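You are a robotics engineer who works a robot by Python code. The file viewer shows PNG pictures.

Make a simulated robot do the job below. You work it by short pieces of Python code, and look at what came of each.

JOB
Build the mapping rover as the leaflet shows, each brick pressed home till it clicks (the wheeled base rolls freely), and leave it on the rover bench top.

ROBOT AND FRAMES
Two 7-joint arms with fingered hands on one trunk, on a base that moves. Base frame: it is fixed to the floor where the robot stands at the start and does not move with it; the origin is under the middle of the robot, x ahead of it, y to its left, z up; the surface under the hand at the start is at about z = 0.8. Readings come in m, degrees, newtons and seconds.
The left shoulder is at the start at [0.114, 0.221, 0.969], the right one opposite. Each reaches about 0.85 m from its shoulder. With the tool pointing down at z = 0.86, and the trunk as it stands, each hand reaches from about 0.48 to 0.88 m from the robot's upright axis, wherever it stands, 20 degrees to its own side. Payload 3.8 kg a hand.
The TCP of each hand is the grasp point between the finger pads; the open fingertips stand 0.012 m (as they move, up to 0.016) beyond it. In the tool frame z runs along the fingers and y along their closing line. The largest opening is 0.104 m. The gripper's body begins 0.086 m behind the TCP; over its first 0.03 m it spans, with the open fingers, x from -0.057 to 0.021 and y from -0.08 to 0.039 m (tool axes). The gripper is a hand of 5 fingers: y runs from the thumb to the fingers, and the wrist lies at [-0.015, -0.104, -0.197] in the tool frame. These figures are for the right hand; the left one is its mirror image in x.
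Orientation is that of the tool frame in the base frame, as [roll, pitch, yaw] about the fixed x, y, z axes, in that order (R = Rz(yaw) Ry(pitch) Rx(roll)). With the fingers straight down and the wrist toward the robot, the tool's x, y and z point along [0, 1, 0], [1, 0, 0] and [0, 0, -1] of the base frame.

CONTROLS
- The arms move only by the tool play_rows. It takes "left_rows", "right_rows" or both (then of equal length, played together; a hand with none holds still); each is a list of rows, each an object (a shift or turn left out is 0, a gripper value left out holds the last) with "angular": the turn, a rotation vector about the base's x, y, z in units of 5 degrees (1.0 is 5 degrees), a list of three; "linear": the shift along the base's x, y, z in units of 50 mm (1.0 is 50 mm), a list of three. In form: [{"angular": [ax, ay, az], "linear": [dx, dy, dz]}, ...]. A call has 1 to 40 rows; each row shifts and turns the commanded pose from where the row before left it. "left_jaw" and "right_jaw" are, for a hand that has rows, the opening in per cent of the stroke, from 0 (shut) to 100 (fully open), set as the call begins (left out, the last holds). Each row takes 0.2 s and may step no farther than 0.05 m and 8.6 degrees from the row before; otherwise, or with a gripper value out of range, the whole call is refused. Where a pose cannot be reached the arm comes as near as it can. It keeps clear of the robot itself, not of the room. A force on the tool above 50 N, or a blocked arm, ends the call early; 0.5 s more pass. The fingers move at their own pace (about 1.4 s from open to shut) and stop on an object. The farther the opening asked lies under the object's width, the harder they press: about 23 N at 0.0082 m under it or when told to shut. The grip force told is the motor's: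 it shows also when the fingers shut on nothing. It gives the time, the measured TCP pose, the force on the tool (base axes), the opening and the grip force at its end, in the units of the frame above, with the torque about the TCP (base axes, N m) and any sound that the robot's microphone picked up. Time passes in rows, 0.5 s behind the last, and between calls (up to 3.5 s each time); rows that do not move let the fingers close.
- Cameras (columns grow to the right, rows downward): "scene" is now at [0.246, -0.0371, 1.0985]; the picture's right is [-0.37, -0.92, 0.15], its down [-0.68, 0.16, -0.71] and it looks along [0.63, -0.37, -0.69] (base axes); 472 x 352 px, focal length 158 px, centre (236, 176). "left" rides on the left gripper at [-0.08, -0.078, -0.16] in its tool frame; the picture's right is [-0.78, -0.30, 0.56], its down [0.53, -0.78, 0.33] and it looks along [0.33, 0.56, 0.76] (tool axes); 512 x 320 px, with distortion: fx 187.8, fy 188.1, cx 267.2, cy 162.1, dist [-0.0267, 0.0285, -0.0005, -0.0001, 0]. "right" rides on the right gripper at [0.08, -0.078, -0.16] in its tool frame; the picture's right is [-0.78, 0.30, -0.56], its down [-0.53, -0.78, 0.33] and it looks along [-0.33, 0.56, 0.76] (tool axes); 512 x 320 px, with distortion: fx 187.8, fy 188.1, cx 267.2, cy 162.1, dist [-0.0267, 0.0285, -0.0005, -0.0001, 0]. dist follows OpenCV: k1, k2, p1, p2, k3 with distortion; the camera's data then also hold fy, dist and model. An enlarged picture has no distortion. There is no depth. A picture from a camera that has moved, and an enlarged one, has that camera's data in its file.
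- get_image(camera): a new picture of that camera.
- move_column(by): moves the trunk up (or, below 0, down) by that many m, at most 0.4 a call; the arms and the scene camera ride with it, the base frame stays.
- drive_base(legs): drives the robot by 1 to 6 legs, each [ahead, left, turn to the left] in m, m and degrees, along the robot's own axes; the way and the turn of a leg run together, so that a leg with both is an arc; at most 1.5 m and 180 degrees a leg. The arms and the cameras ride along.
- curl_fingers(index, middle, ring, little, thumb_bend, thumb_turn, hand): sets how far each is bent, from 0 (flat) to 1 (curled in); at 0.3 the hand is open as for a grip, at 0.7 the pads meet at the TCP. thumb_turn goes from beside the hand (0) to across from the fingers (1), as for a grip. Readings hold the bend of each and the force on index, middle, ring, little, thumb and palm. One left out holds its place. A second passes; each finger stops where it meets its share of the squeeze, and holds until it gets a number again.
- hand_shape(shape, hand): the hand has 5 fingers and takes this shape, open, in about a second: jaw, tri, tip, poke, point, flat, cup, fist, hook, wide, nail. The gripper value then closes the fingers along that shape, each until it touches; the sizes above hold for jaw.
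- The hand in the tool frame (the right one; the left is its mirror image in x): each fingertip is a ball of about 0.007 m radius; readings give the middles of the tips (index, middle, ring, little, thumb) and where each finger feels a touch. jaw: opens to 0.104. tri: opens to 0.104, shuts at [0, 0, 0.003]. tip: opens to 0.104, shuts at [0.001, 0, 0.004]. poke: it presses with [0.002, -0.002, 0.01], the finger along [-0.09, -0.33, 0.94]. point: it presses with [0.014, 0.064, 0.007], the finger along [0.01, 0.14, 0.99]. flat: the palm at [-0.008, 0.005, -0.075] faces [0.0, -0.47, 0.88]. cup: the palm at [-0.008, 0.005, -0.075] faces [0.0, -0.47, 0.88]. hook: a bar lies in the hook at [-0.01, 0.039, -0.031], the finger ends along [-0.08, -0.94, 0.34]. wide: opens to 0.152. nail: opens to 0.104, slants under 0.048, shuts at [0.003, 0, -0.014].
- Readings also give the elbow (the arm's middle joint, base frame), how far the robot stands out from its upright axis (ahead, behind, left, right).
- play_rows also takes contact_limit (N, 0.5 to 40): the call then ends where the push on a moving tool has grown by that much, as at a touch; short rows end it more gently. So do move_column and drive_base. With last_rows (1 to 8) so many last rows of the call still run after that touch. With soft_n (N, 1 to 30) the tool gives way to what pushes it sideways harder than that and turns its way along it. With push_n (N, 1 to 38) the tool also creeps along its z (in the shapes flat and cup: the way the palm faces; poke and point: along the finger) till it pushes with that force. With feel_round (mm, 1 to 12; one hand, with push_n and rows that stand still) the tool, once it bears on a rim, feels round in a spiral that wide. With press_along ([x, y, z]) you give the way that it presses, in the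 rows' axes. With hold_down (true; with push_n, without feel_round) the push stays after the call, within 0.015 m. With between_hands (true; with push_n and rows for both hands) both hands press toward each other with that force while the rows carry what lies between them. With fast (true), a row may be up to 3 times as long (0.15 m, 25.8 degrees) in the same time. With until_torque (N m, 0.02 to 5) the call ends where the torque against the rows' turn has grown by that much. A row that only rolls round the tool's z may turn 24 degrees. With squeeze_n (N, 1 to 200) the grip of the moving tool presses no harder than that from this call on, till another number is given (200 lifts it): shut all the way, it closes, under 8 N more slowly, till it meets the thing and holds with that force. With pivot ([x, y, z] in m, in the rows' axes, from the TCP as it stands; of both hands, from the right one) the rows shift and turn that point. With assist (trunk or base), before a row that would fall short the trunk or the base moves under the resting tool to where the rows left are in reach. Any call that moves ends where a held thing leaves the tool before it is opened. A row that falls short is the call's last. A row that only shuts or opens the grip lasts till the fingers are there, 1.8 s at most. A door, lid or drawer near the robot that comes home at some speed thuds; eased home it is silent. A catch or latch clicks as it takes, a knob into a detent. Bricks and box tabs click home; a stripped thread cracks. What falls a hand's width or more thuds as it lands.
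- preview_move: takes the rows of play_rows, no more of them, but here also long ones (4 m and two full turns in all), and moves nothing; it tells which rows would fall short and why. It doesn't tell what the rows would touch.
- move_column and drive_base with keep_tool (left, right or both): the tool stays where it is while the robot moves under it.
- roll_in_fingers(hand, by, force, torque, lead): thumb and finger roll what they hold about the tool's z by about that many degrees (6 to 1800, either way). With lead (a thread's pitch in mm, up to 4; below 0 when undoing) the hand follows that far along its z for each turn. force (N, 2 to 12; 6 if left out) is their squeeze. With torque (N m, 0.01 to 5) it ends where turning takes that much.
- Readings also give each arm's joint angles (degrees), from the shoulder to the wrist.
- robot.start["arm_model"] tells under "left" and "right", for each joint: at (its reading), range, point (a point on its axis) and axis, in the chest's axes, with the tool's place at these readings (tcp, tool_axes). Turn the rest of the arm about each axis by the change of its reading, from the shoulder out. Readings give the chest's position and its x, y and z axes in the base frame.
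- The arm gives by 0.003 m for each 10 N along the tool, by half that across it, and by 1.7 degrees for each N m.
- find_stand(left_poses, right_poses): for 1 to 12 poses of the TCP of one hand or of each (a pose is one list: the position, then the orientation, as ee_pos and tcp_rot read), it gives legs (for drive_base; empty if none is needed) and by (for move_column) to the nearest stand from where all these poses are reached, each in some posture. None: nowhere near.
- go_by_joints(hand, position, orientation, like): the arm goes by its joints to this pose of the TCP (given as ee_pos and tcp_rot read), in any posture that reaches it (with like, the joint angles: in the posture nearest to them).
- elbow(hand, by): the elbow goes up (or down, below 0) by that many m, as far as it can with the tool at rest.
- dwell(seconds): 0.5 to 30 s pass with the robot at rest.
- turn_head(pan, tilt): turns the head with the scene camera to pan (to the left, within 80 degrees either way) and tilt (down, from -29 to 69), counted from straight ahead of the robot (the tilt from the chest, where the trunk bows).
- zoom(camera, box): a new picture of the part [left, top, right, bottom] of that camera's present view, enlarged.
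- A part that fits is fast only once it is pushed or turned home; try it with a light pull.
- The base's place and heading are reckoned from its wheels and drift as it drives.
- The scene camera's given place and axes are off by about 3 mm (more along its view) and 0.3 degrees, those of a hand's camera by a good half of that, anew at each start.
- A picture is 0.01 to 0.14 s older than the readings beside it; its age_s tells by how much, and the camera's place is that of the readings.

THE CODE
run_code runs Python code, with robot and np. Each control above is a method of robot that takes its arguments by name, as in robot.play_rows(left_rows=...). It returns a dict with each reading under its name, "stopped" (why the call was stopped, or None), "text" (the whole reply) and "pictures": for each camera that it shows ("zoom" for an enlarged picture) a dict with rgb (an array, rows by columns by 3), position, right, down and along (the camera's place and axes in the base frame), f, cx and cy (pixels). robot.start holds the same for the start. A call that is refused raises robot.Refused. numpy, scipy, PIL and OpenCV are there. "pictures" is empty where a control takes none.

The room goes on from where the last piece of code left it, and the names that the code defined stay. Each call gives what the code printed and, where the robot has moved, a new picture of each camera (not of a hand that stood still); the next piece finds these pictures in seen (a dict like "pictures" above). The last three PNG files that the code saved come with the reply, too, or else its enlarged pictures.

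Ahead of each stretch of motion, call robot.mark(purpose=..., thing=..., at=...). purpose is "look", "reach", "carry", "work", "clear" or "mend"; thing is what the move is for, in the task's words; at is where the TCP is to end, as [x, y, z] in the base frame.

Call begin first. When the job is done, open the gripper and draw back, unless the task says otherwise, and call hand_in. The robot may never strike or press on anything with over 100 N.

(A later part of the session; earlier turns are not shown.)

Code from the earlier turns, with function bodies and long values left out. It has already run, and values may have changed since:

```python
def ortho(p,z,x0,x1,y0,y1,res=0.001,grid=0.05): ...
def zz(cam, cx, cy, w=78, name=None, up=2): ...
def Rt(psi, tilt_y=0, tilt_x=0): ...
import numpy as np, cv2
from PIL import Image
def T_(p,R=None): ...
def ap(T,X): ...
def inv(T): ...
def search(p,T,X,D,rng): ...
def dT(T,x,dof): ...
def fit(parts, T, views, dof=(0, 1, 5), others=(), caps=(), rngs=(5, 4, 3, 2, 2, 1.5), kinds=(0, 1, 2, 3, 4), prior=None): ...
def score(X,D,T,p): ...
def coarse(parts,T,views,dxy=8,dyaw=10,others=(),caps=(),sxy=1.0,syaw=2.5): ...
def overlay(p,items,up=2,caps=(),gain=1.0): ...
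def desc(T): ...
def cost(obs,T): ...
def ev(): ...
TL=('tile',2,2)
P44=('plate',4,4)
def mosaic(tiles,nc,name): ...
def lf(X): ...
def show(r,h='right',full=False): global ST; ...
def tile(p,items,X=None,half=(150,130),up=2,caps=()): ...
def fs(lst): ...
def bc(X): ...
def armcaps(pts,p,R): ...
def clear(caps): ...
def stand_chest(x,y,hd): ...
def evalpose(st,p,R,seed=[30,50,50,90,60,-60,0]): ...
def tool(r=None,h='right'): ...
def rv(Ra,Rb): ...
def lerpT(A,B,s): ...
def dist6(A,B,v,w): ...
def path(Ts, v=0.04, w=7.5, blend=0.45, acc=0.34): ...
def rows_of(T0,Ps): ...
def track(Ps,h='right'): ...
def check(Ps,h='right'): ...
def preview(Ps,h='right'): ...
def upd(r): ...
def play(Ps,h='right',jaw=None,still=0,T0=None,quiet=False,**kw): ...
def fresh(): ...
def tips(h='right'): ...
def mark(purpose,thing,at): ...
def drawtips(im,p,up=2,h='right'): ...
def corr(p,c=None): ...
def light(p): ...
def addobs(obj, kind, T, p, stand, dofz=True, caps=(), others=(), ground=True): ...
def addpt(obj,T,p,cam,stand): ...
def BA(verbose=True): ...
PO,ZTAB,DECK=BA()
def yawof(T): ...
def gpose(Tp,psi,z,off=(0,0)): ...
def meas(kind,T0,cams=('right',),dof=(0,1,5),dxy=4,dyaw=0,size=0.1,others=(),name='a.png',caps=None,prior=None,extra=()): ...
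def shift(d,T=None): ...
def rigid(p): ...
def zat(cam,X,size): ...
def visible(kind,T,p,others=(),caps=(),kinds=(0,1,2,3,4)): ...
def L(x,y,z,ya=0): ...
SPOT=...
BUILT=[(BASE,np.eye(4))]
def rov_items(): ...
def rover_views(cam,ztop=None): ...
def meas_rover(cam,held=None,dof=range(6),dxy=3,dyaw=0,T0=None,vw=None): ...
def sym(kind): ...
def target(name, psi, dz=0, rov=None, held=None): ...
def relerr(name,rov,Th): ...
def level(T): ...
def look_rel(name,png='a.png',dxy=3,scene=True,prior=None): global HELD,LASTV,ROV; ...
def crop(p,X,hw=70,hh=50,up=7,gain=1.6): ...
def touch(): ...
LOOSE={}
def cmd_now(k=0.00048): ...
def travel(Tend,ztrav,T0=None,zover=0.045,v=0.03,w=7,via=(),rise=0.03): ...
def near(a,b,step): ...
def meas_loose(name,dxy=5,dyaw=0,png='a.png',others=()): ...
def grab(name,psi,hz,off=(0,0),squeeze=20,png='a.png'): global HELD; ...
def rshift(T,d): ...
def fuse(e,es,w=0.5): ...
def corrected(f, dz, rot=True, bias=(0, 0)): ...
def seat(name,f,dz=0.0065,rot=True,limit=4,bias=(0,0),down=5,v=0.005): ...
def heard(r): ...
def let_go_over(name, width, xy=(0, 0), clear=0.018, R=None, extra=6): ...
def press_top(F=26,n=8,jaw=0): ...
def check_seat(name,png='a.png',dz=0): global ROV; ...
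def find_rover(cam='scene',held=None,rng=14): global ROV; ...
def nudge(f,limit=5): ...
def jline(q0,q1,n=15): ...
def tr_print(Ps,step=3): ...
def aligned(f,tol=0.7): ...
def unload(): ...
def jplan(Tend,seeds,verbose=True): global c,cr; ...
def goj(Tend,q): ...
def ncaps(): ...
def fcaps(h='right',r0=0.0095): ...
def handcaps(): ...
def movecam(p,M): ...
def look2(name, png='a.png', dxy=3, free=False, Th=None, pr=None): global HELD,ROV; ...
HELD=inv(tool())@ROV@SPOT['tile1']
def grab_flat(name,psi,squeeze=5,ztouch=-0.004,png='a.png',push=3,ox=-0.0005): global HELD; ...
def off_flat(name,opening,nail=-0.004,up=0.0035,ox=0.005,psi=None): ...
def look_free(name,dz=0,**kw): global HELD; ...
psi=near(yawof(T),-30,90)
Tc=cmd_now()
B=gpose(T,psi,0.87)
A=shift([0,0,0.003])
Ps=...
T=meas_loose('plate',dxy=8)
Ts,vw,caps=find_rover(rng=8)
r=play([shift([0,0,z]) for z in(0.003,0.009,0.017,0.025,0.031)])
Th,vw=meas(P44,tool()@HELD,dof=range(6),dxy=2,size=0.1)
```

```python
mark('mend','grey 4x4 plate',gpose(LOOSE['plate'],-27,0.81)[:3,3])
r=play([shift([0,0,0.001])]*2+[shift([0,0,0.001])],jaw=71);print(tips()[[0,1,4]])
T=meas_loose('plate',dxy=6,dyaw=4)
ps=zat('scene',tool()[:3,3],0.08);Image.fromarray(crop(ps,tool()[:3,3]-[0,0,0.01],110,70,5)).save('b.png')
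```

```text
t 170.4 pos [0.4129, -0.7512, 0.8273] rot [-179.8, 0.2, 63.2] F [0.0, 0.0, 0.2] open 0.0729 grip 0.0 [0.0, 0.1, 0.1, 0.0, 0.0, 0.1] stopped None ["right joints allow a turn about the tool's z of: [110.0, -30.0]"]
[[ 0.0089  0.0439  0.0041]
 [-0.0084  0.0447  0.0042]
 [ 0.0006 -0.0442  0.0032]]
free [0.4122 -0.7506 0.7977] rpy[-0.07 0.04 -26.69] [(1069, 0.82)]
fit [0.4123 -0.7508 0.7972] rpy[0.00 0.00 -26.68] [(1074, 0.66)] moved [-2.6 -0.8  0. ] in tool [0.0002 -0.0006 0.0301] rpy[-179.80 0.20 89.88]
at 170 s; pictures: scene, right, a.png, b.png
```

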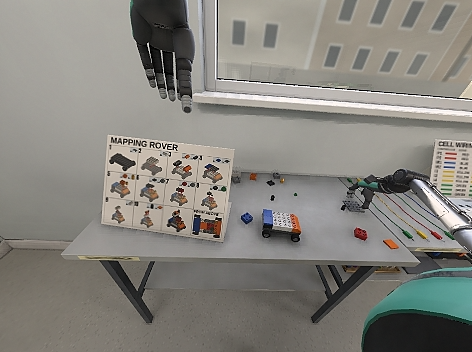

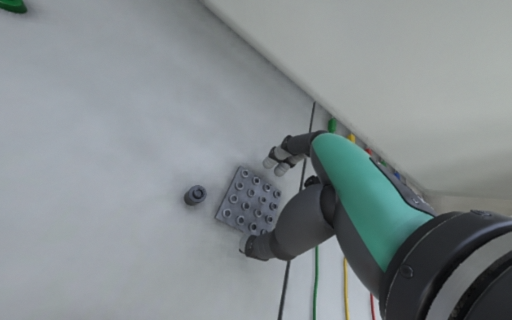

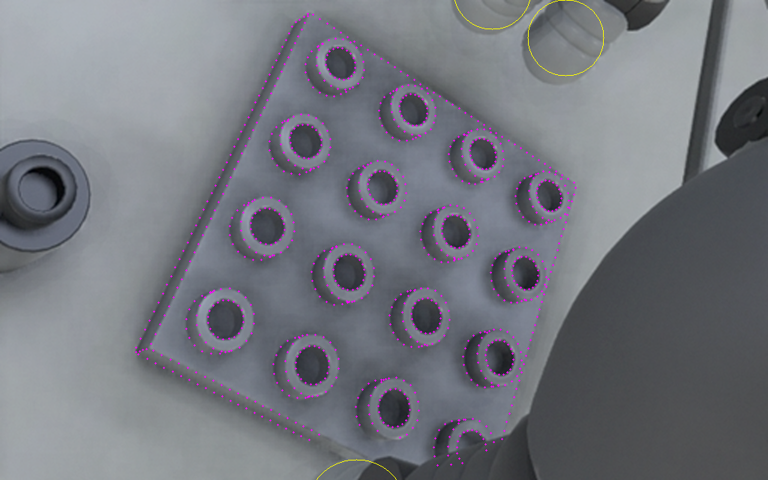

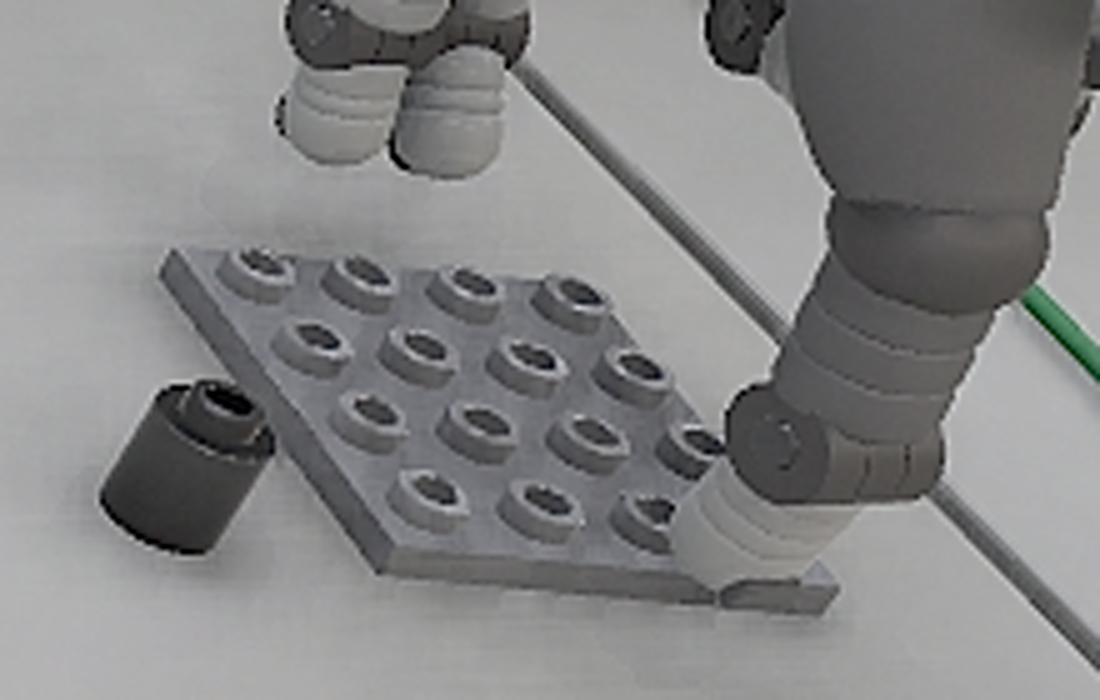

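```python
psi=near(yawof(T),-30,90);R=Rt(psi,0,-2.0)
G1=T_(np.array([T[0,3],T[1,3],ZTAB+0.018])+R@[0,0.0006,0],R)
r=play(path([tool(),G1],v=0.005,acc=0.6)+[shift([0,0,-0.0012*i],G1) for i in range(1,8)],contact_limit=5);touch();print(tool()[2,3]-ZTAB,tips()[[0,1,4]])
```

```text
t 172.8 pos [0.4123, -0.7505, 0.813] rot [178.2, 0.1, 63.2] F [-1.0, 0.7, 0.7] open 0.073 grip 0.0 [0.1, 0.0, 0.0, 0.0, 1.0, 0.0] stopped stopped in row 10 (right hand): the force on the tool changed by as much as was asked; the commanded pose now lies on the row's line, as far along as the tool got ["right joints allow a turn about the tool's z of: [110.0, -30.0]", "stopped in row 10 (right hand): the force on the tool changed by as much as was asked; the commanded pose now lies on the row's line, as far along as the tool got"]
['right_torque: [0.03, 0.06, 0.0]', 'right_touch: [-, -, -, -, [0.0037, -0.0508, 0.0119]]']
0.016815607233184204 [[ 0.0089  0.0439  0.0041]
 [-0.0084  0.0447  0.0042]
 [ 0.0006 -0.0442  0.0032]]
at 173 s; pictures: scene, right
```

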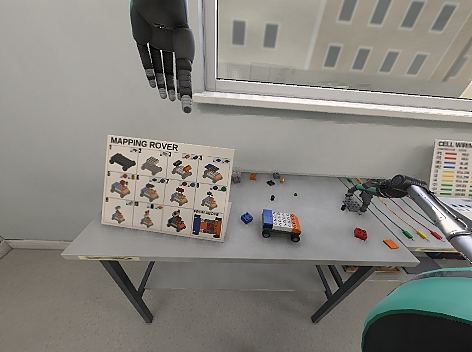

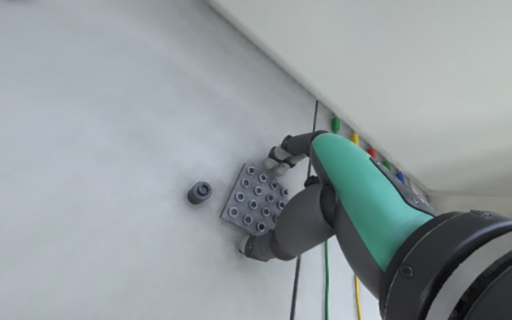

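```python
ztab_here=tool()[2,3]-0.0119-0.0508*np.sin(np.radians(1.8))
T=meas_loose('plate',dxy=3,png=None)
psi=near(yawof(T),-30,90);R=Rt(psi-6.3,0,-0.5)
G1=T_(np.array([T[0,3],T[1,3],ztab_here+0.016])+Rt(psi)@[0.004,0.0003,0],R);print(ztab_here,desc(G1))
r=play(path([tool(),shift([0,0,0.003]),G1],v=0.004,w=3,acc=0.6))
r=play([],still=3,jaw=0,squeeze_n=4);touch();print(tips()[[0,1,4]])
fresh();Th,vw=meas(P44,T,dof=range(6),dxy=3,dyaw=5,size=0.1);HELD=inv(tool())@Th;print('in tool',desc(HELD))
ps=zat('scene',tool()[:3,3],0.08);Image.fromarray(crop(ps,tool()[:3,3]-[0,0,0.005],110,70,5)).save('b.png')
```

```text
free [0.4110 -0.7497 0.7978] rpy[-0.13 -0.07 -26.74] [(966, 0.85)]
fit [0.4111 -0.7500 0.7973] rpy[0.00 0.00 -26.73] [(980, 0.56)] moved [-1.1  0.8  0.1] in tool [-0.0001 -0.0017 0.0156] rpy[-179.90 -1.80 89.93]
0.799504333438831 [0.4132 -0.7466 0.8155] rpy[179.50 0.00 56.97]
t 174.1 pos [0.4137, -0.7464, 0.813] rot [179.4, 0.1, 57.2] F [-0.6, -0.3, -0.1] open 0.0725 grip 0.0 [0.0, 0.1, 0.0, 0.0, 0.0, 0.0] stopped None ["right joints allow a turn about the tool's z of: [100.0, -40.0]"]
t 175.8 pos [0.4139, -0.7457, 0.8155] rot [179.3, 0.1, 57.2] F [-0.5, 0.3, 1.4] open 0.0546 grip 3.8 [1.5, 1.7, 0.1, 0.0, 3.0, 0.0] stopped None ["right joints allow a turn about the tool's z of: [100.0, -40.0]"]
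['right_mean force: [0.01, -0.17, 1.13]', 'right_torque: [0.01, 0.01, -0.01]', 'right_touch: [[0.0082, 0.0279, 0.008], [-0.009, 0.0305, 0.0079], -, -, [0.0003, -0.0302, 0.0074]]']
[[ 0.0086  0.0328  0.0038]
 [-0.0071  0.0351  0.0036]
 [ 0.0006 -0.0361  0.0031]]
fit [0.4114 -0.7489 0.7975] rpy[-0.09 0.01 -26.94] [(812, 0.86)]
in tool [-0.0040 -0.0006 0.0180] rpy[-179.92 -0.70 84.14]
at 176 s; pictures: scene, right, a.png, b.png
```

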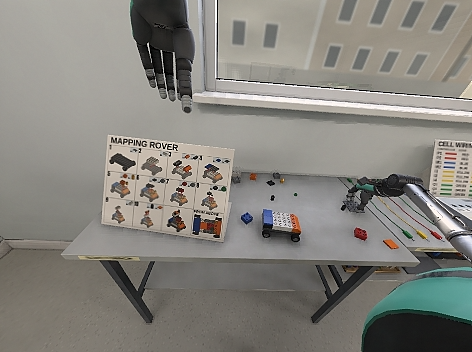

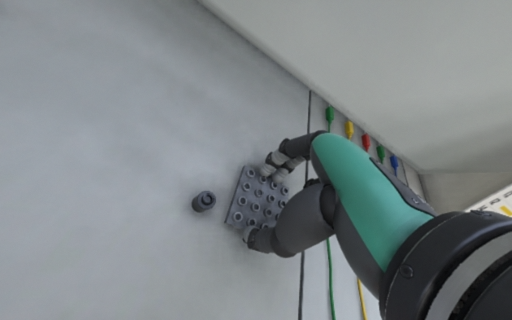

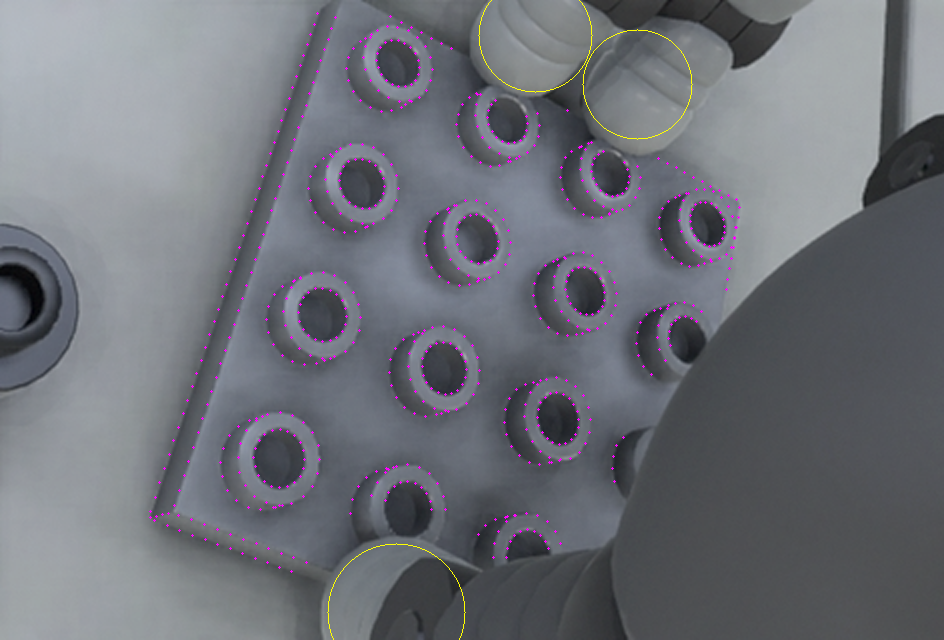

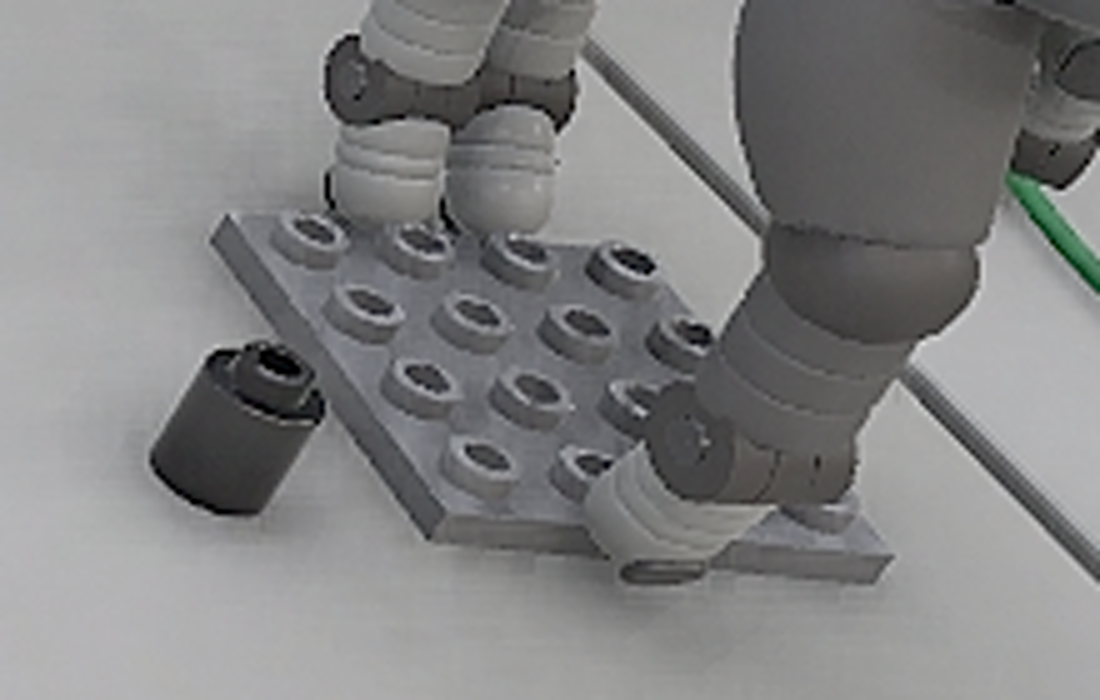

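```python
r=play([shift([0,0,z]) for z in(0.0015,0.004,0.008,0.013,0.017)]);touch();print(tips()[[0,1,4]])
fresh();Th,vw=meas(P44,tool()@HELD,dof=range(6),dxy=2,size=0.1);print('in tool',desc(inv(tool())@Th))
```

```text
t 177.5 pos [0.415, -0.746, 0.8293] rot [179.4, 0.0, 57.2] F [0.8, 1.2, 0.4] open 0.0339 grip 0.1 [0.0, 0.0, 0.0, 0.1, 0.0, 0.0] stopped stopped in row 5 (right hand): the held thing left the tool; the commanded pose is now the measured one ["right joints allow a turn about the tool's z of: [100.0, -40.0]", 'stopped in row 5 (right hand): the held thing left the tool; the commanded pose is now the measured one']
['right_torque: [-0.04, -0.05, 0.01]']
[[ 0.0089  0.0235  0.0048]
 [-0.0078  0.0258  0.0047]
 [ 0.0008 -0.0249  0.0037]]
fit [0.4138 -0.7433 0.8155] rpy[4.90 1.68 -27.50] [(663, 0.17)]
in tool [0.0016 -0.0026 0.0137] rpy[-175.05 -2.28 84.70]
at 178 s; pictures: scene, right, a.png
```

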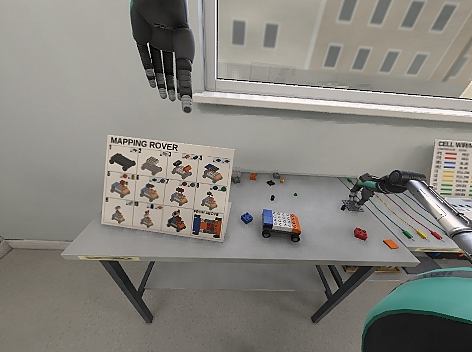

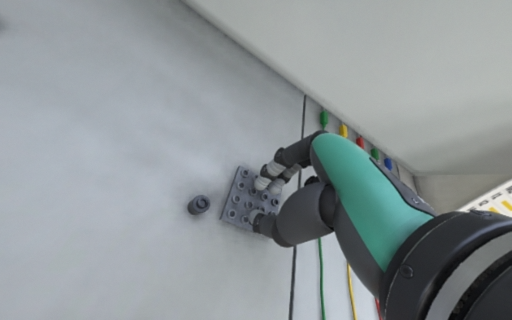

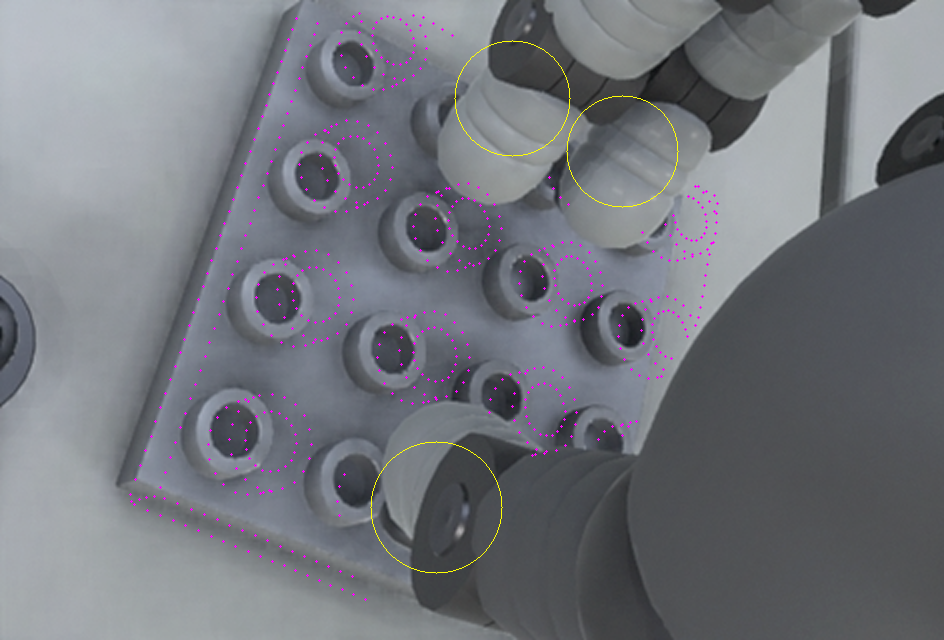

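```python
r=robot.hand_shape(shape='nail',hand='right');show(r)
T=meas_loose('plate',dxy=5,dyaw=3,png=None)
psi=near(yawof(T),-30,90)
r=play(path([tool(),gpose(T,psi,0.822,(-0.001,0))],v=0.004,w=3,acc=0.6),jaw=65);print(tips()[[0,4]],r['right_bend'])
fresh()
ps=zat('scene',tool()[:3,3],0.08);Image.fromarray(crop(ps,tool()[:3,3]-[0,0,0.005],110,70,5)).save('b.png')
pr=zat('right',ap(tool(),[0,0,-0.005]),0.12);Image.fromarray(drawtips(overlay(pr,[],2,(),1.3),pr)).save('a.png')
```

```text
t 179.4 pos [0.415, -0.746, 0.8293] rot [179.3, 0.0, 57.2] F [0.8, 0.3, 0.4] open 0.0972 grip 0.1 [0.1, 0.0, 0.0, 0.1, 0.0, 0.0] stopped None []
free [0.4169 -0.7504 0.7973] rpy[-0.04 -0.04 -27.08] [(1032, 0.81)]
fit [0.4170 -0.7506 0.7970] rpy[0.00 0.00 -27.08] [(1037, 0.75)] moved [ 5.8 -0.6 -0.4] in tool [-0.0028 0.0038 0.0324] rpy[-179.93 -0.70 84.28]
t 180.7 pos [0.4153, -0.7521, 0.8228] rot [180.0, 0.1, 63.1] F [-0.2, 0.1, 0.2] open 0.0696 grip 0.2 [0.0, 0.0, 0.0, 0.0, 0.1, 0.1] stopped None ["right joints allow a turn about the tool's z of: [100.0, -30.0]"]
[[ 0.0006  0.0363  0.0011]
 [-0.0004 -0.0386  0.0024]] [0.48, 0.94, 0.96, 0.97, 0.45, 1.0]
at 181 s; pictures: scene, right, b.png, a.png
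```

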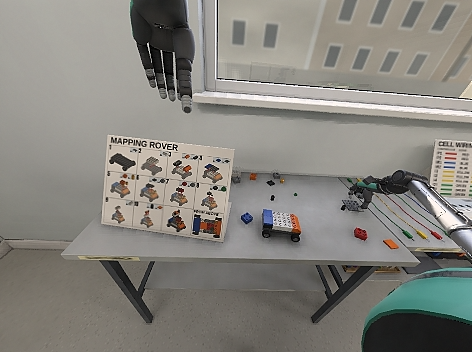

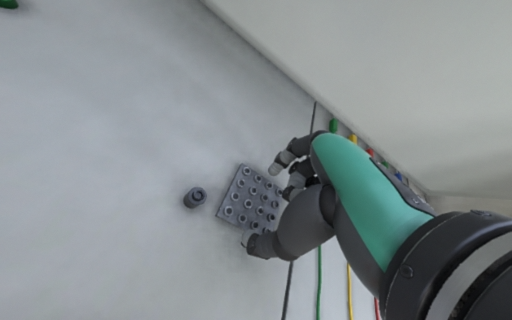

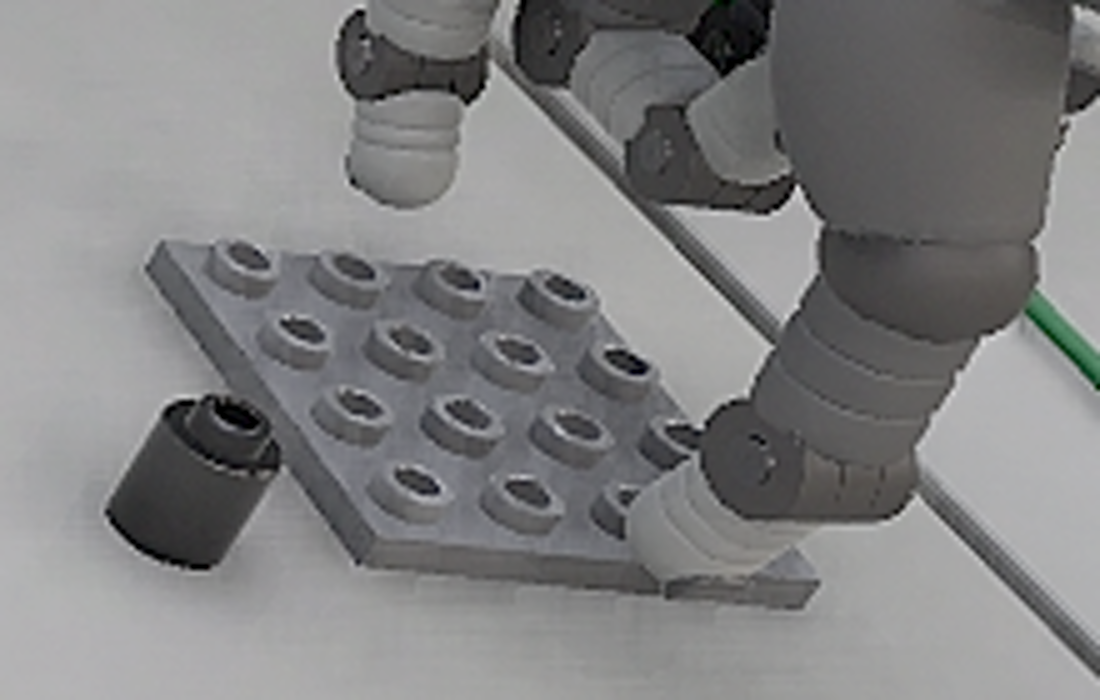

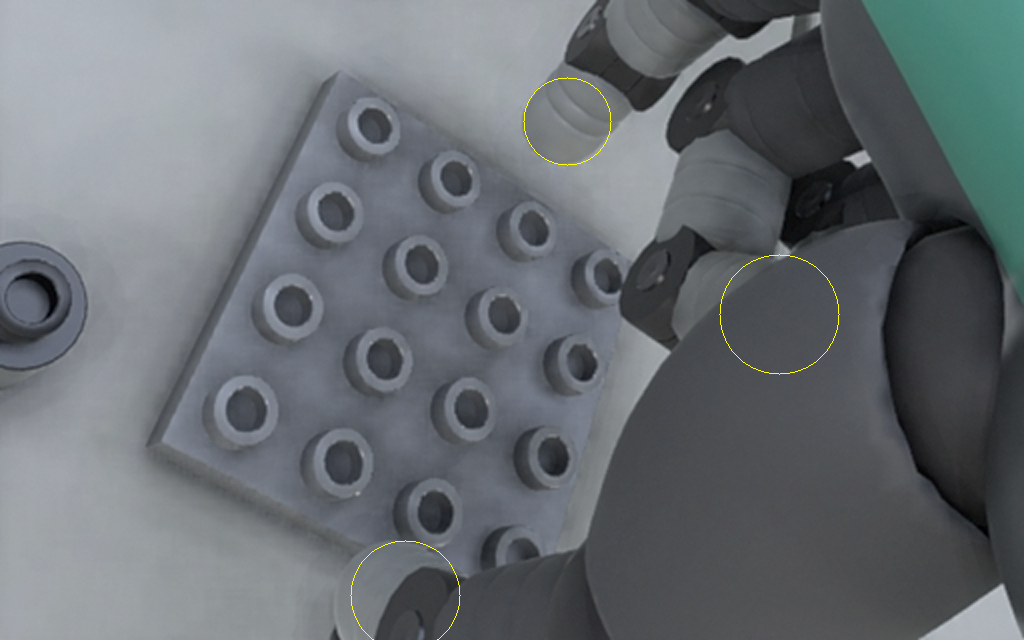

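```python
psi=near(yawof(T),-30,90)+45
r=play(path([tool(),shift([0,0,0.010]),gpose(T,psi,0.836,(0.0003,-0.003))],v=0.008,w=7,acc=0.4),jaw=95)
r=robot.hand_shape(shape='tri',hand='right');show(r);print(tips()[[0,1,4]])
T=meas_loose('plate',dxy=4,dyaw=2)
```

```text
t 183.0 pos [0.4145, -0.7518, 0.835] rot [180.0, 0.0, 100.0] F [0.7, 0.0, 0.1] open 0.0927 grip 0.0 [0.1, 0.1, 0.0, 0.0, 0.1, 0.0] stopped None ['right hand out of reach, approached as far as the arm can: row 8 (row 8: the arm is stretched; short by 0.001 m and 5.0 degrees)', "right joints allow a turn about the tool's z of: [0.0, 0.0]"]
t 183.9 pos [0.4152, -0.7505, 0.8353] rot [-179.9, -0.1, 100.0] F [0.6, 0.7, -0.5] open 0.0983 grip 0.0 [0.0, 0.0, 0.0, 0.0, 0.1, 0.1] stopped None []
[[ 0.0082  0.0581  0.0026]
 [-0.0083  0.0522  0.005 ]
 [ 0.0005 -0.0586  0.0026]]
free [0.4172 -0.7507 0.7978] rpy[-0.09 0.06 -27.25] [(1025, 0.85)]
fit [0.4174 -0.7509 0.7973] rpy[0.00 0.00 -27.24] [(1031, 0.65)] moved [ 0.4 -0.3  0.4] in tool [-0.0008 0.0022 0.0380] rpy[179.98 0.14 127.24]
at 184 s; pictures: scene, right, a.png
```

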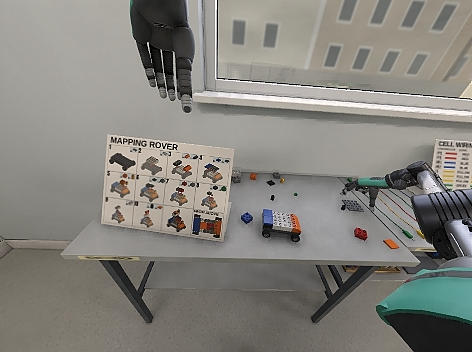

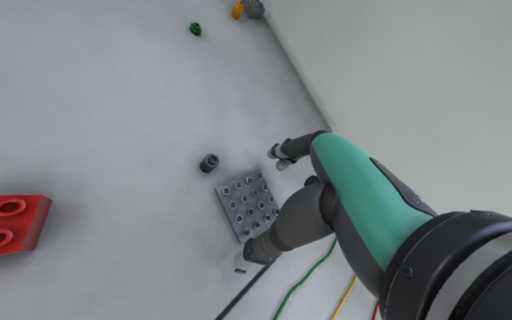

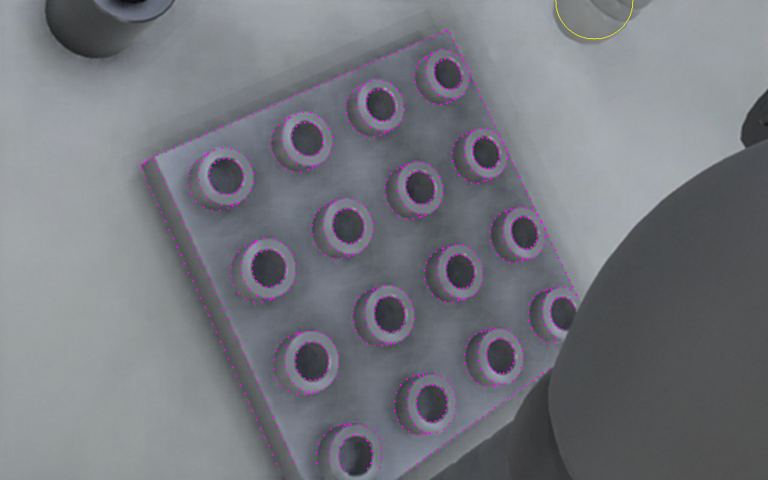

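```python
r=robot.drive_base(legs=[[0,-0.05,0]],keep_tool='right');show(r);print(r['robot x, y, heading'],r['right_joint angles'])
T=meas_loose('plate',dxy=5,dyaw=2,png=None);psi=near(yawof(T),-30,90)+45
H=gpose(T,psi,0.824,(0.0003,-0.003));Ps=path([tool(),H],v=0.006,w=4,acc=0.5);preview(Ps+[gpose(T,psi,0.808,(0.0003,-0.003))])
r=play(Ps,jaw=90);print(tips()[[0,1,4]])
T=meas_loose('plate',dxy=4,dyaw=2)
```

```text
t 185.2 pos [0.4148, -0.7514, 0.8338] rot [180.0, -0.1, 99.9] F [0.0, -0.1, -1.0] open 0.0976 grip 0.1 [0.0, 0.1, 0.0, 0.0, 0.0, 0.1] stopped None ['cut short: leg 1']
[-0.0001, -0.0009, 0.1] [81.2, 65.0, -15.0, 1.1, 69.3, -75.8, -82.5]
free [0.4169 -0.7510 0.7960] rpy[0.01 0.06 -27.32] [(1030, 0.86)]
fit [0.4169 -0.7510 0.7961] rpy[0.00 0.00 -27.32] [(1030, 0.85)] moved [-0.5 -0.2 -1.2] in tool [-0.0001 0.0021 0.0377] rpy[179.92 0.06 127.22]
preview: right hand would fall short: row 2, 4 (row 2: the arm is stretched; short by 0.006 m and 4.0 degrees; the last pose is in reach with the trunk moved by -0.05 m; with assist the robot looks for a place from which the rows are in reach)
right fingertips at the last pose, as now bent (base frame): [[0.467, -0.726, 0.806], [0.473, -0.742, 0.805], [0.415, -0.777, 0.864], [0.417, -0.788, 0.871], [0.358, -0.769, 0.808]]
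t 187.2 pos [0.4145, -0.749, 0.8346] rot [-179.9, -0.2, 102.1] F [0.5, 0.2, 0.2] open 0.0973 grip 0.1 [0.0, 0.0, 0.1, 0.0, 0.0, 0.1] stopped None ['right hand out of reach, approached as far as the arm can: row 2 (row 2: the arm is stretched; short by 0.006 m and 4.0 degrees)', "right joints allow a turn about the tool's z of: [0.0, 0.0]"]
[[ 0.0086  0.052   0.0051]
 [-0.0083  0.0543  0.0049]
 [-0.0001 -0.0495  0.0051]]
free [0.4169 -0.7505 0.7978] rpy[-0.03 0.09 -27.18] [(1026, 0.82)]
fit [0.4171 -0.7507 0.7973] rpy[0.00 0.00 -27.18] [(1031, 0.65)] moved [0.3 0.3 1.2] in tool [-0.0023 0.0023 0.0373] rpy[179.91 0.20 129.28]
at 187 s; pictures: scene, a.png
```

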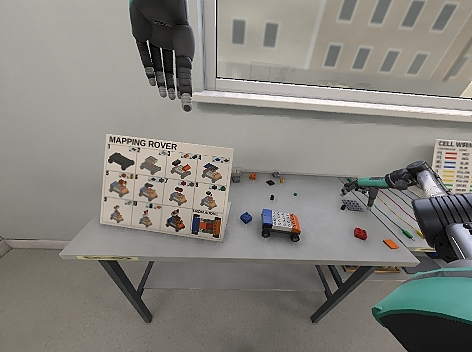

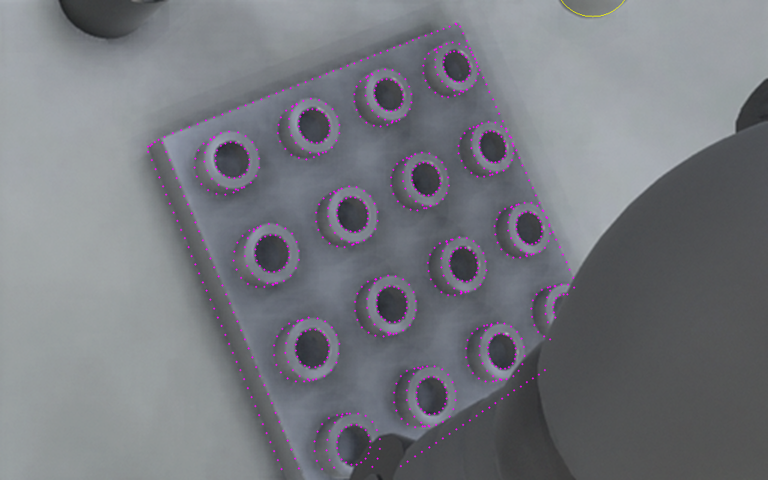

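```python
r=robot.drive_base(legs=[[0,-0.05,0]]);show(r);print(r['robot x, y, heading'],r['right_joint angles'])
def ok_preview(Ps,T0=None):
    r=robot.preview_move(right_rows=rows_of(tool() if T0 is None else T0,Ps));good='every row is in reach' in r['text']
    if not good: print('preview:',r['text'])
    return good
H=gpose(T,psi,0.826,(0.0003,-0.003));Ps=path([tool(),shift([0,0,0.008],H),H],v=0.012,w=4,acc=0.4)
if ok_preview(Ps+[gpose(T,psi,0.808,(0.0003,-0.003))]):
    r=play(Ps,jaw=90);print(tips()[[0,1,4]],r['right_joint angles'])
    T=meas_loose('plate',dxy=6,dyaw=2)
```

```text
t 188.8 pos [0.4137, -0.7982, 0.834] rot [-179.9, -0.2, 102.2] F [0.3, -0.4, 1.0] open 0.0962 grip 0.0 [0.1, 0.0, 0.0, 0.1, 0.0, 0.0] stopped None []
[-0.0015, -0.0522, -0.0] [64.7, 67.3, -9.8, 14.3, 78.0, -78.3, -77.9]
t 190.5 pos [0.4155, -0.7526, 0.8248] rot [-179.9, 0.0, 107.7] F [-0.1, 0.4, -0.4] open 0.0962 grip 0.1 [0.0, 0.0, 0.1, 0.0, 0.0, 0.0] stopped None ["right joints allow a turn about the tool's z of: [160.0, -10.0]"]
[[ 0.0083  0.0554  0.0043]
 [-0.0095  0.0533  0.0039]
 [ 0.0004 -0.0553  0.0035]] [15.8, 71.3, 14.3, 48.2, 96.1, -74.4, -65.2]
free [0.4172 -0.7515 0.7970] rpy[-0.07 0.07 -27.05] [(1007, 0.86)]
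fit [0.4174 -0.7516 0.7968] rpy[0.00 0.00 -27.04] [(1014, 0.83)] moved [ 0.2 -0.9 -0.6] in tool [0.0004 0.0021 0.0280] rpy[-179.93 0.07 134.75]
at 190 s; pictures: scene, right, left, a.png
```

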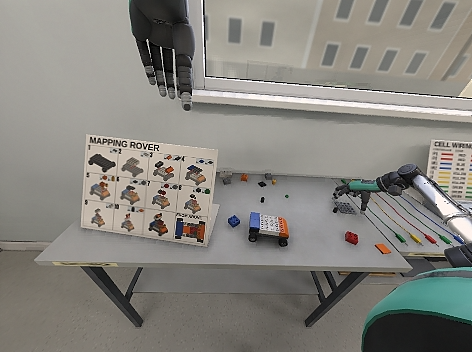

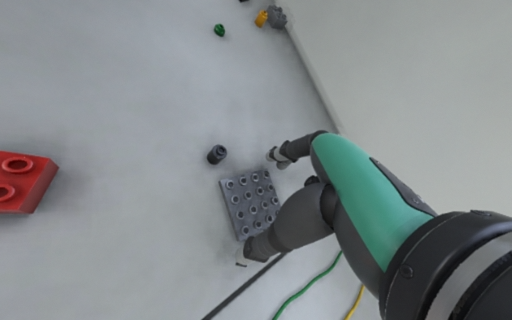

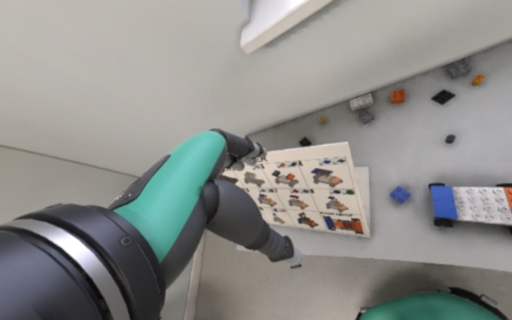

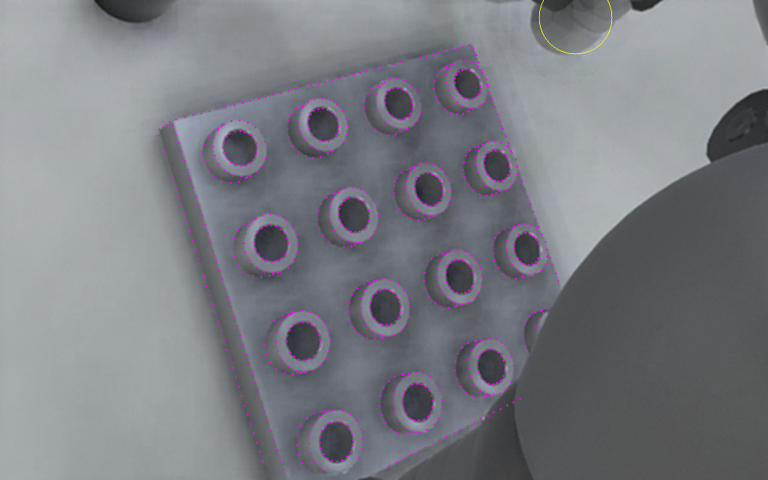

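```python
psi=near(yawof(T),-30,90)+45;R=Rt(psi,0,-0.3)
G1=T_(np.array([T[0,3],T[1,3],ZTAB+0.018])+R@[0.0,-0.0025,0],R)
r=play(path([tool(),G1],v=0.005,acc=0.6)+[shift([0,0,-0.0012*i],G1) for i in range(1,8)],contact_limit=3);touch();print(tool()[2,3]-ZTAB)
r=play([],still=3,jaw=0,squeeze_n=4,push_n=4);touch();print(tips()[[0,1,4]])
fresh();Th,vw=meas(P44,T,dof=range(6),dxy=3,dyaw=3,size=0.12);HELD=inv(tool())@Th;print('in tool',desc(HELD))
ps=zat('scene',tool()[:3,3],0.08);Image.fromarray(crop(ps,tool()[:3,3]-[0,0,0.005],130,70,5)).save('b.png')
```

```text
t 192.8 pos [0.4148, -0.7518, 0.8115] rot [179.4, 0.0, 108.1] F [-0.8, 0.5, 2.1] open 0.094 grip 3.9 [0.1, 0.9, 0.1, 0.0, 1.1, 0.0] stopped stopped in row 9 (right hand): the force on the tool changed by as much as was asked; the commanded pose now lies on the row's line, as far along as the tool got ["right joints allow a turn about the tool's z of: [160.0, -10.0]", "stopped in row 9 (right hand): the force on the tool changed by as much as was asked; the commanded pose now lies on the row's line, as far along as the tool got"]
['right_torque: [-0.05, 0.02, 0.0]', 'right_touch: [-, [-0.0134, 0.0533, 0.0116], -, -, [-0.0003, -0.0493, 0.0106]]']
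0.015315607233184259
t 194.5 pos [0.415, -0.7518, 0.8114] rot [179.5, 0.1, 108.1] F [-0.8, -0.3, 4.3] open 0.0883 grip 4.3 [0.4, 1.3, 0.1, 0.0, 3.5, 0.0] stopped None ["right joints allow a turn about the tool's z of: [160.0, -10.0]"]
['right_mean force: [-0.37, -0.11, 4.2]', 'right_torque: [-0.04, 0.12, 0.01]', 'right_touch: [[0.0055, 0.047, 0.0084], [-0.0111, 0.0477, 0.0114], -, -, [0.0028, -0.0516, 0.0098]]']
[[ 0.0078  0.0496  0.0045]
 [-0.0089  0.0485  0.0042]
 [-0.0001 -0.0483  0.0035]]
fit [0.4183 -0.7502 0.7976] rpy[-0.10 0.03 -27.57] [(952, 0.85)]
in tool [0.0005 0.0035 0.0139] rpy[179.61 -0.45 135.67]
at 194 s; pictures: scene, right, a.png, b.png
```

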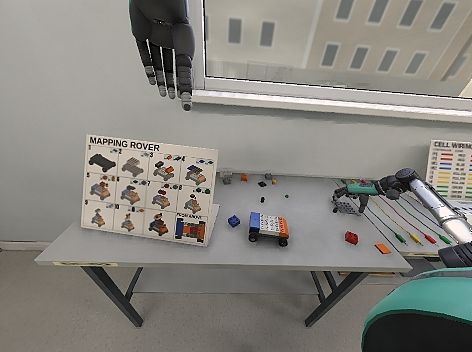

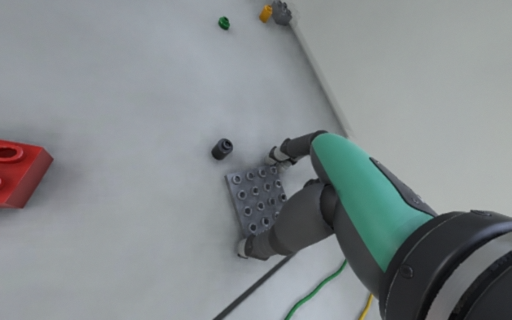

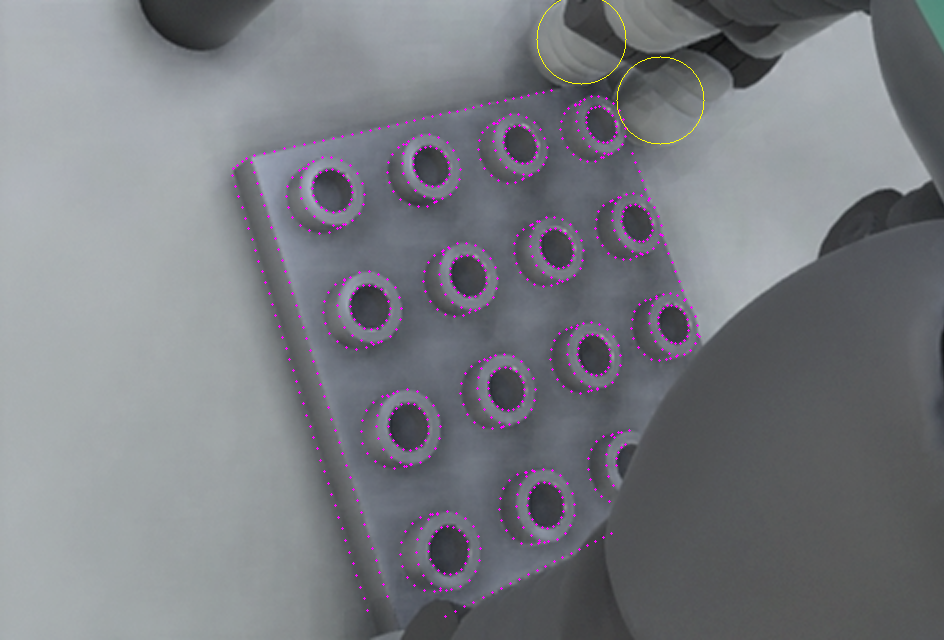

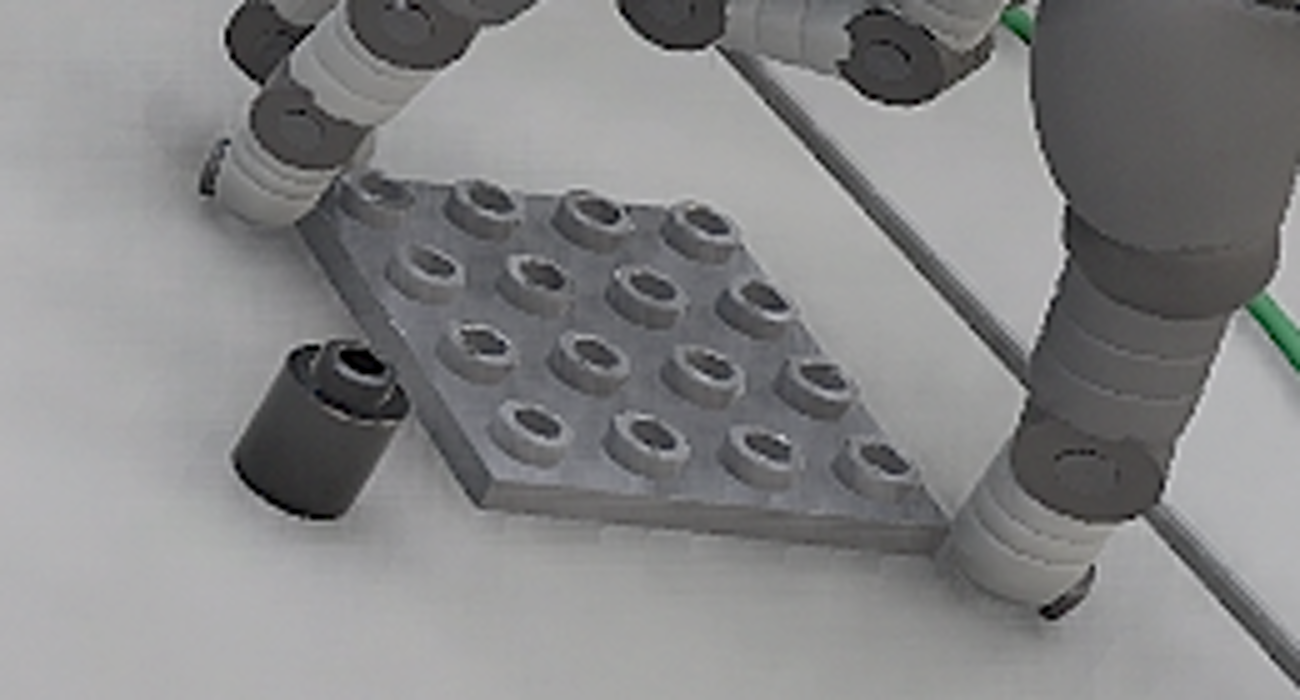

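```python
r=play([],still=5,jaw=0,squeeze_n=8,push_n=1.5);touch();print(tips()[[0,1,4]])
```

```text
t 196.0 pos [0.4146, -0.7513, 0.8133] rot [179.4, -0.1, 108.0] F [-0.2, 0.0, 1.9] open 0.0662 grip 4.8 [2.5, 1.0, 0.1, 0.0, 3.4, 0.0] stopped None ["right joints allow a turn about the tool's z of: [160.0, -10.0]"]
['right_mean force: [-0.53, -0.52, 2.71]', 'right_torque: [-0.01, 0.02, 0.04]', 'right_touch: [[0.0065, 0.0381, 0.0073], [-0.0045, 0.0345, 0.0064], -, -, [0.0021, -0.033, 0.0062]]']
[[ 0.009   0.0419  0.0039]
 [-0.009   0.0378  0.0043]
 [ 0.0005 -0.0378  0.0031]]
at 196 s; pictures: scene, right
```

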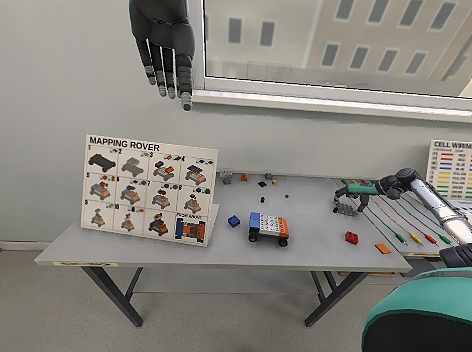

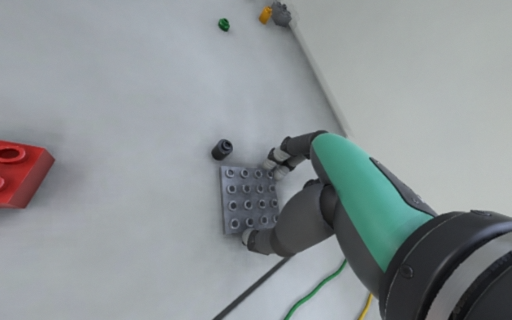

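```python
fresh();p=zat('right',T[:3,3],0.13);caps=fcaps();best=(-9,None)
for ya in range(-30,31,3):
    T2,s=coarse(P44,dT(T,[ya],(5,)),[p],10,0,caps=caps,sxy=2)
    if s>best[0]: best=(s,T2)
Th,vw=meas(P44,best[1],dof=range(6),dxy=2,dyaw=2,size=0.13);HELD=inv(tool())@Th;print('in tool',desc(HELD))
ps=zat('scene',tool()[:3,3],0.08);Image.fromarray(crop(ps,tool()[:3,3]-[0,0,0.005],130,70,5)).save('b.png')
Image.fromarray(ortho(zz('right',260,230,250),0.7972,0.28,0.52,-0.88,-0.64,0.0003,0.02)).save('c.png')
```

```text
fit [0.4100 -0.7420 0.7982] rpy[0.00 0.08 -41.63] [(1012, 0.87)]
in tool [0.0102 -0.0017 0.0151] rpy[179.44 -0.30 149.64]
at 196 s; pictures: a.png, b.png, c.png
```

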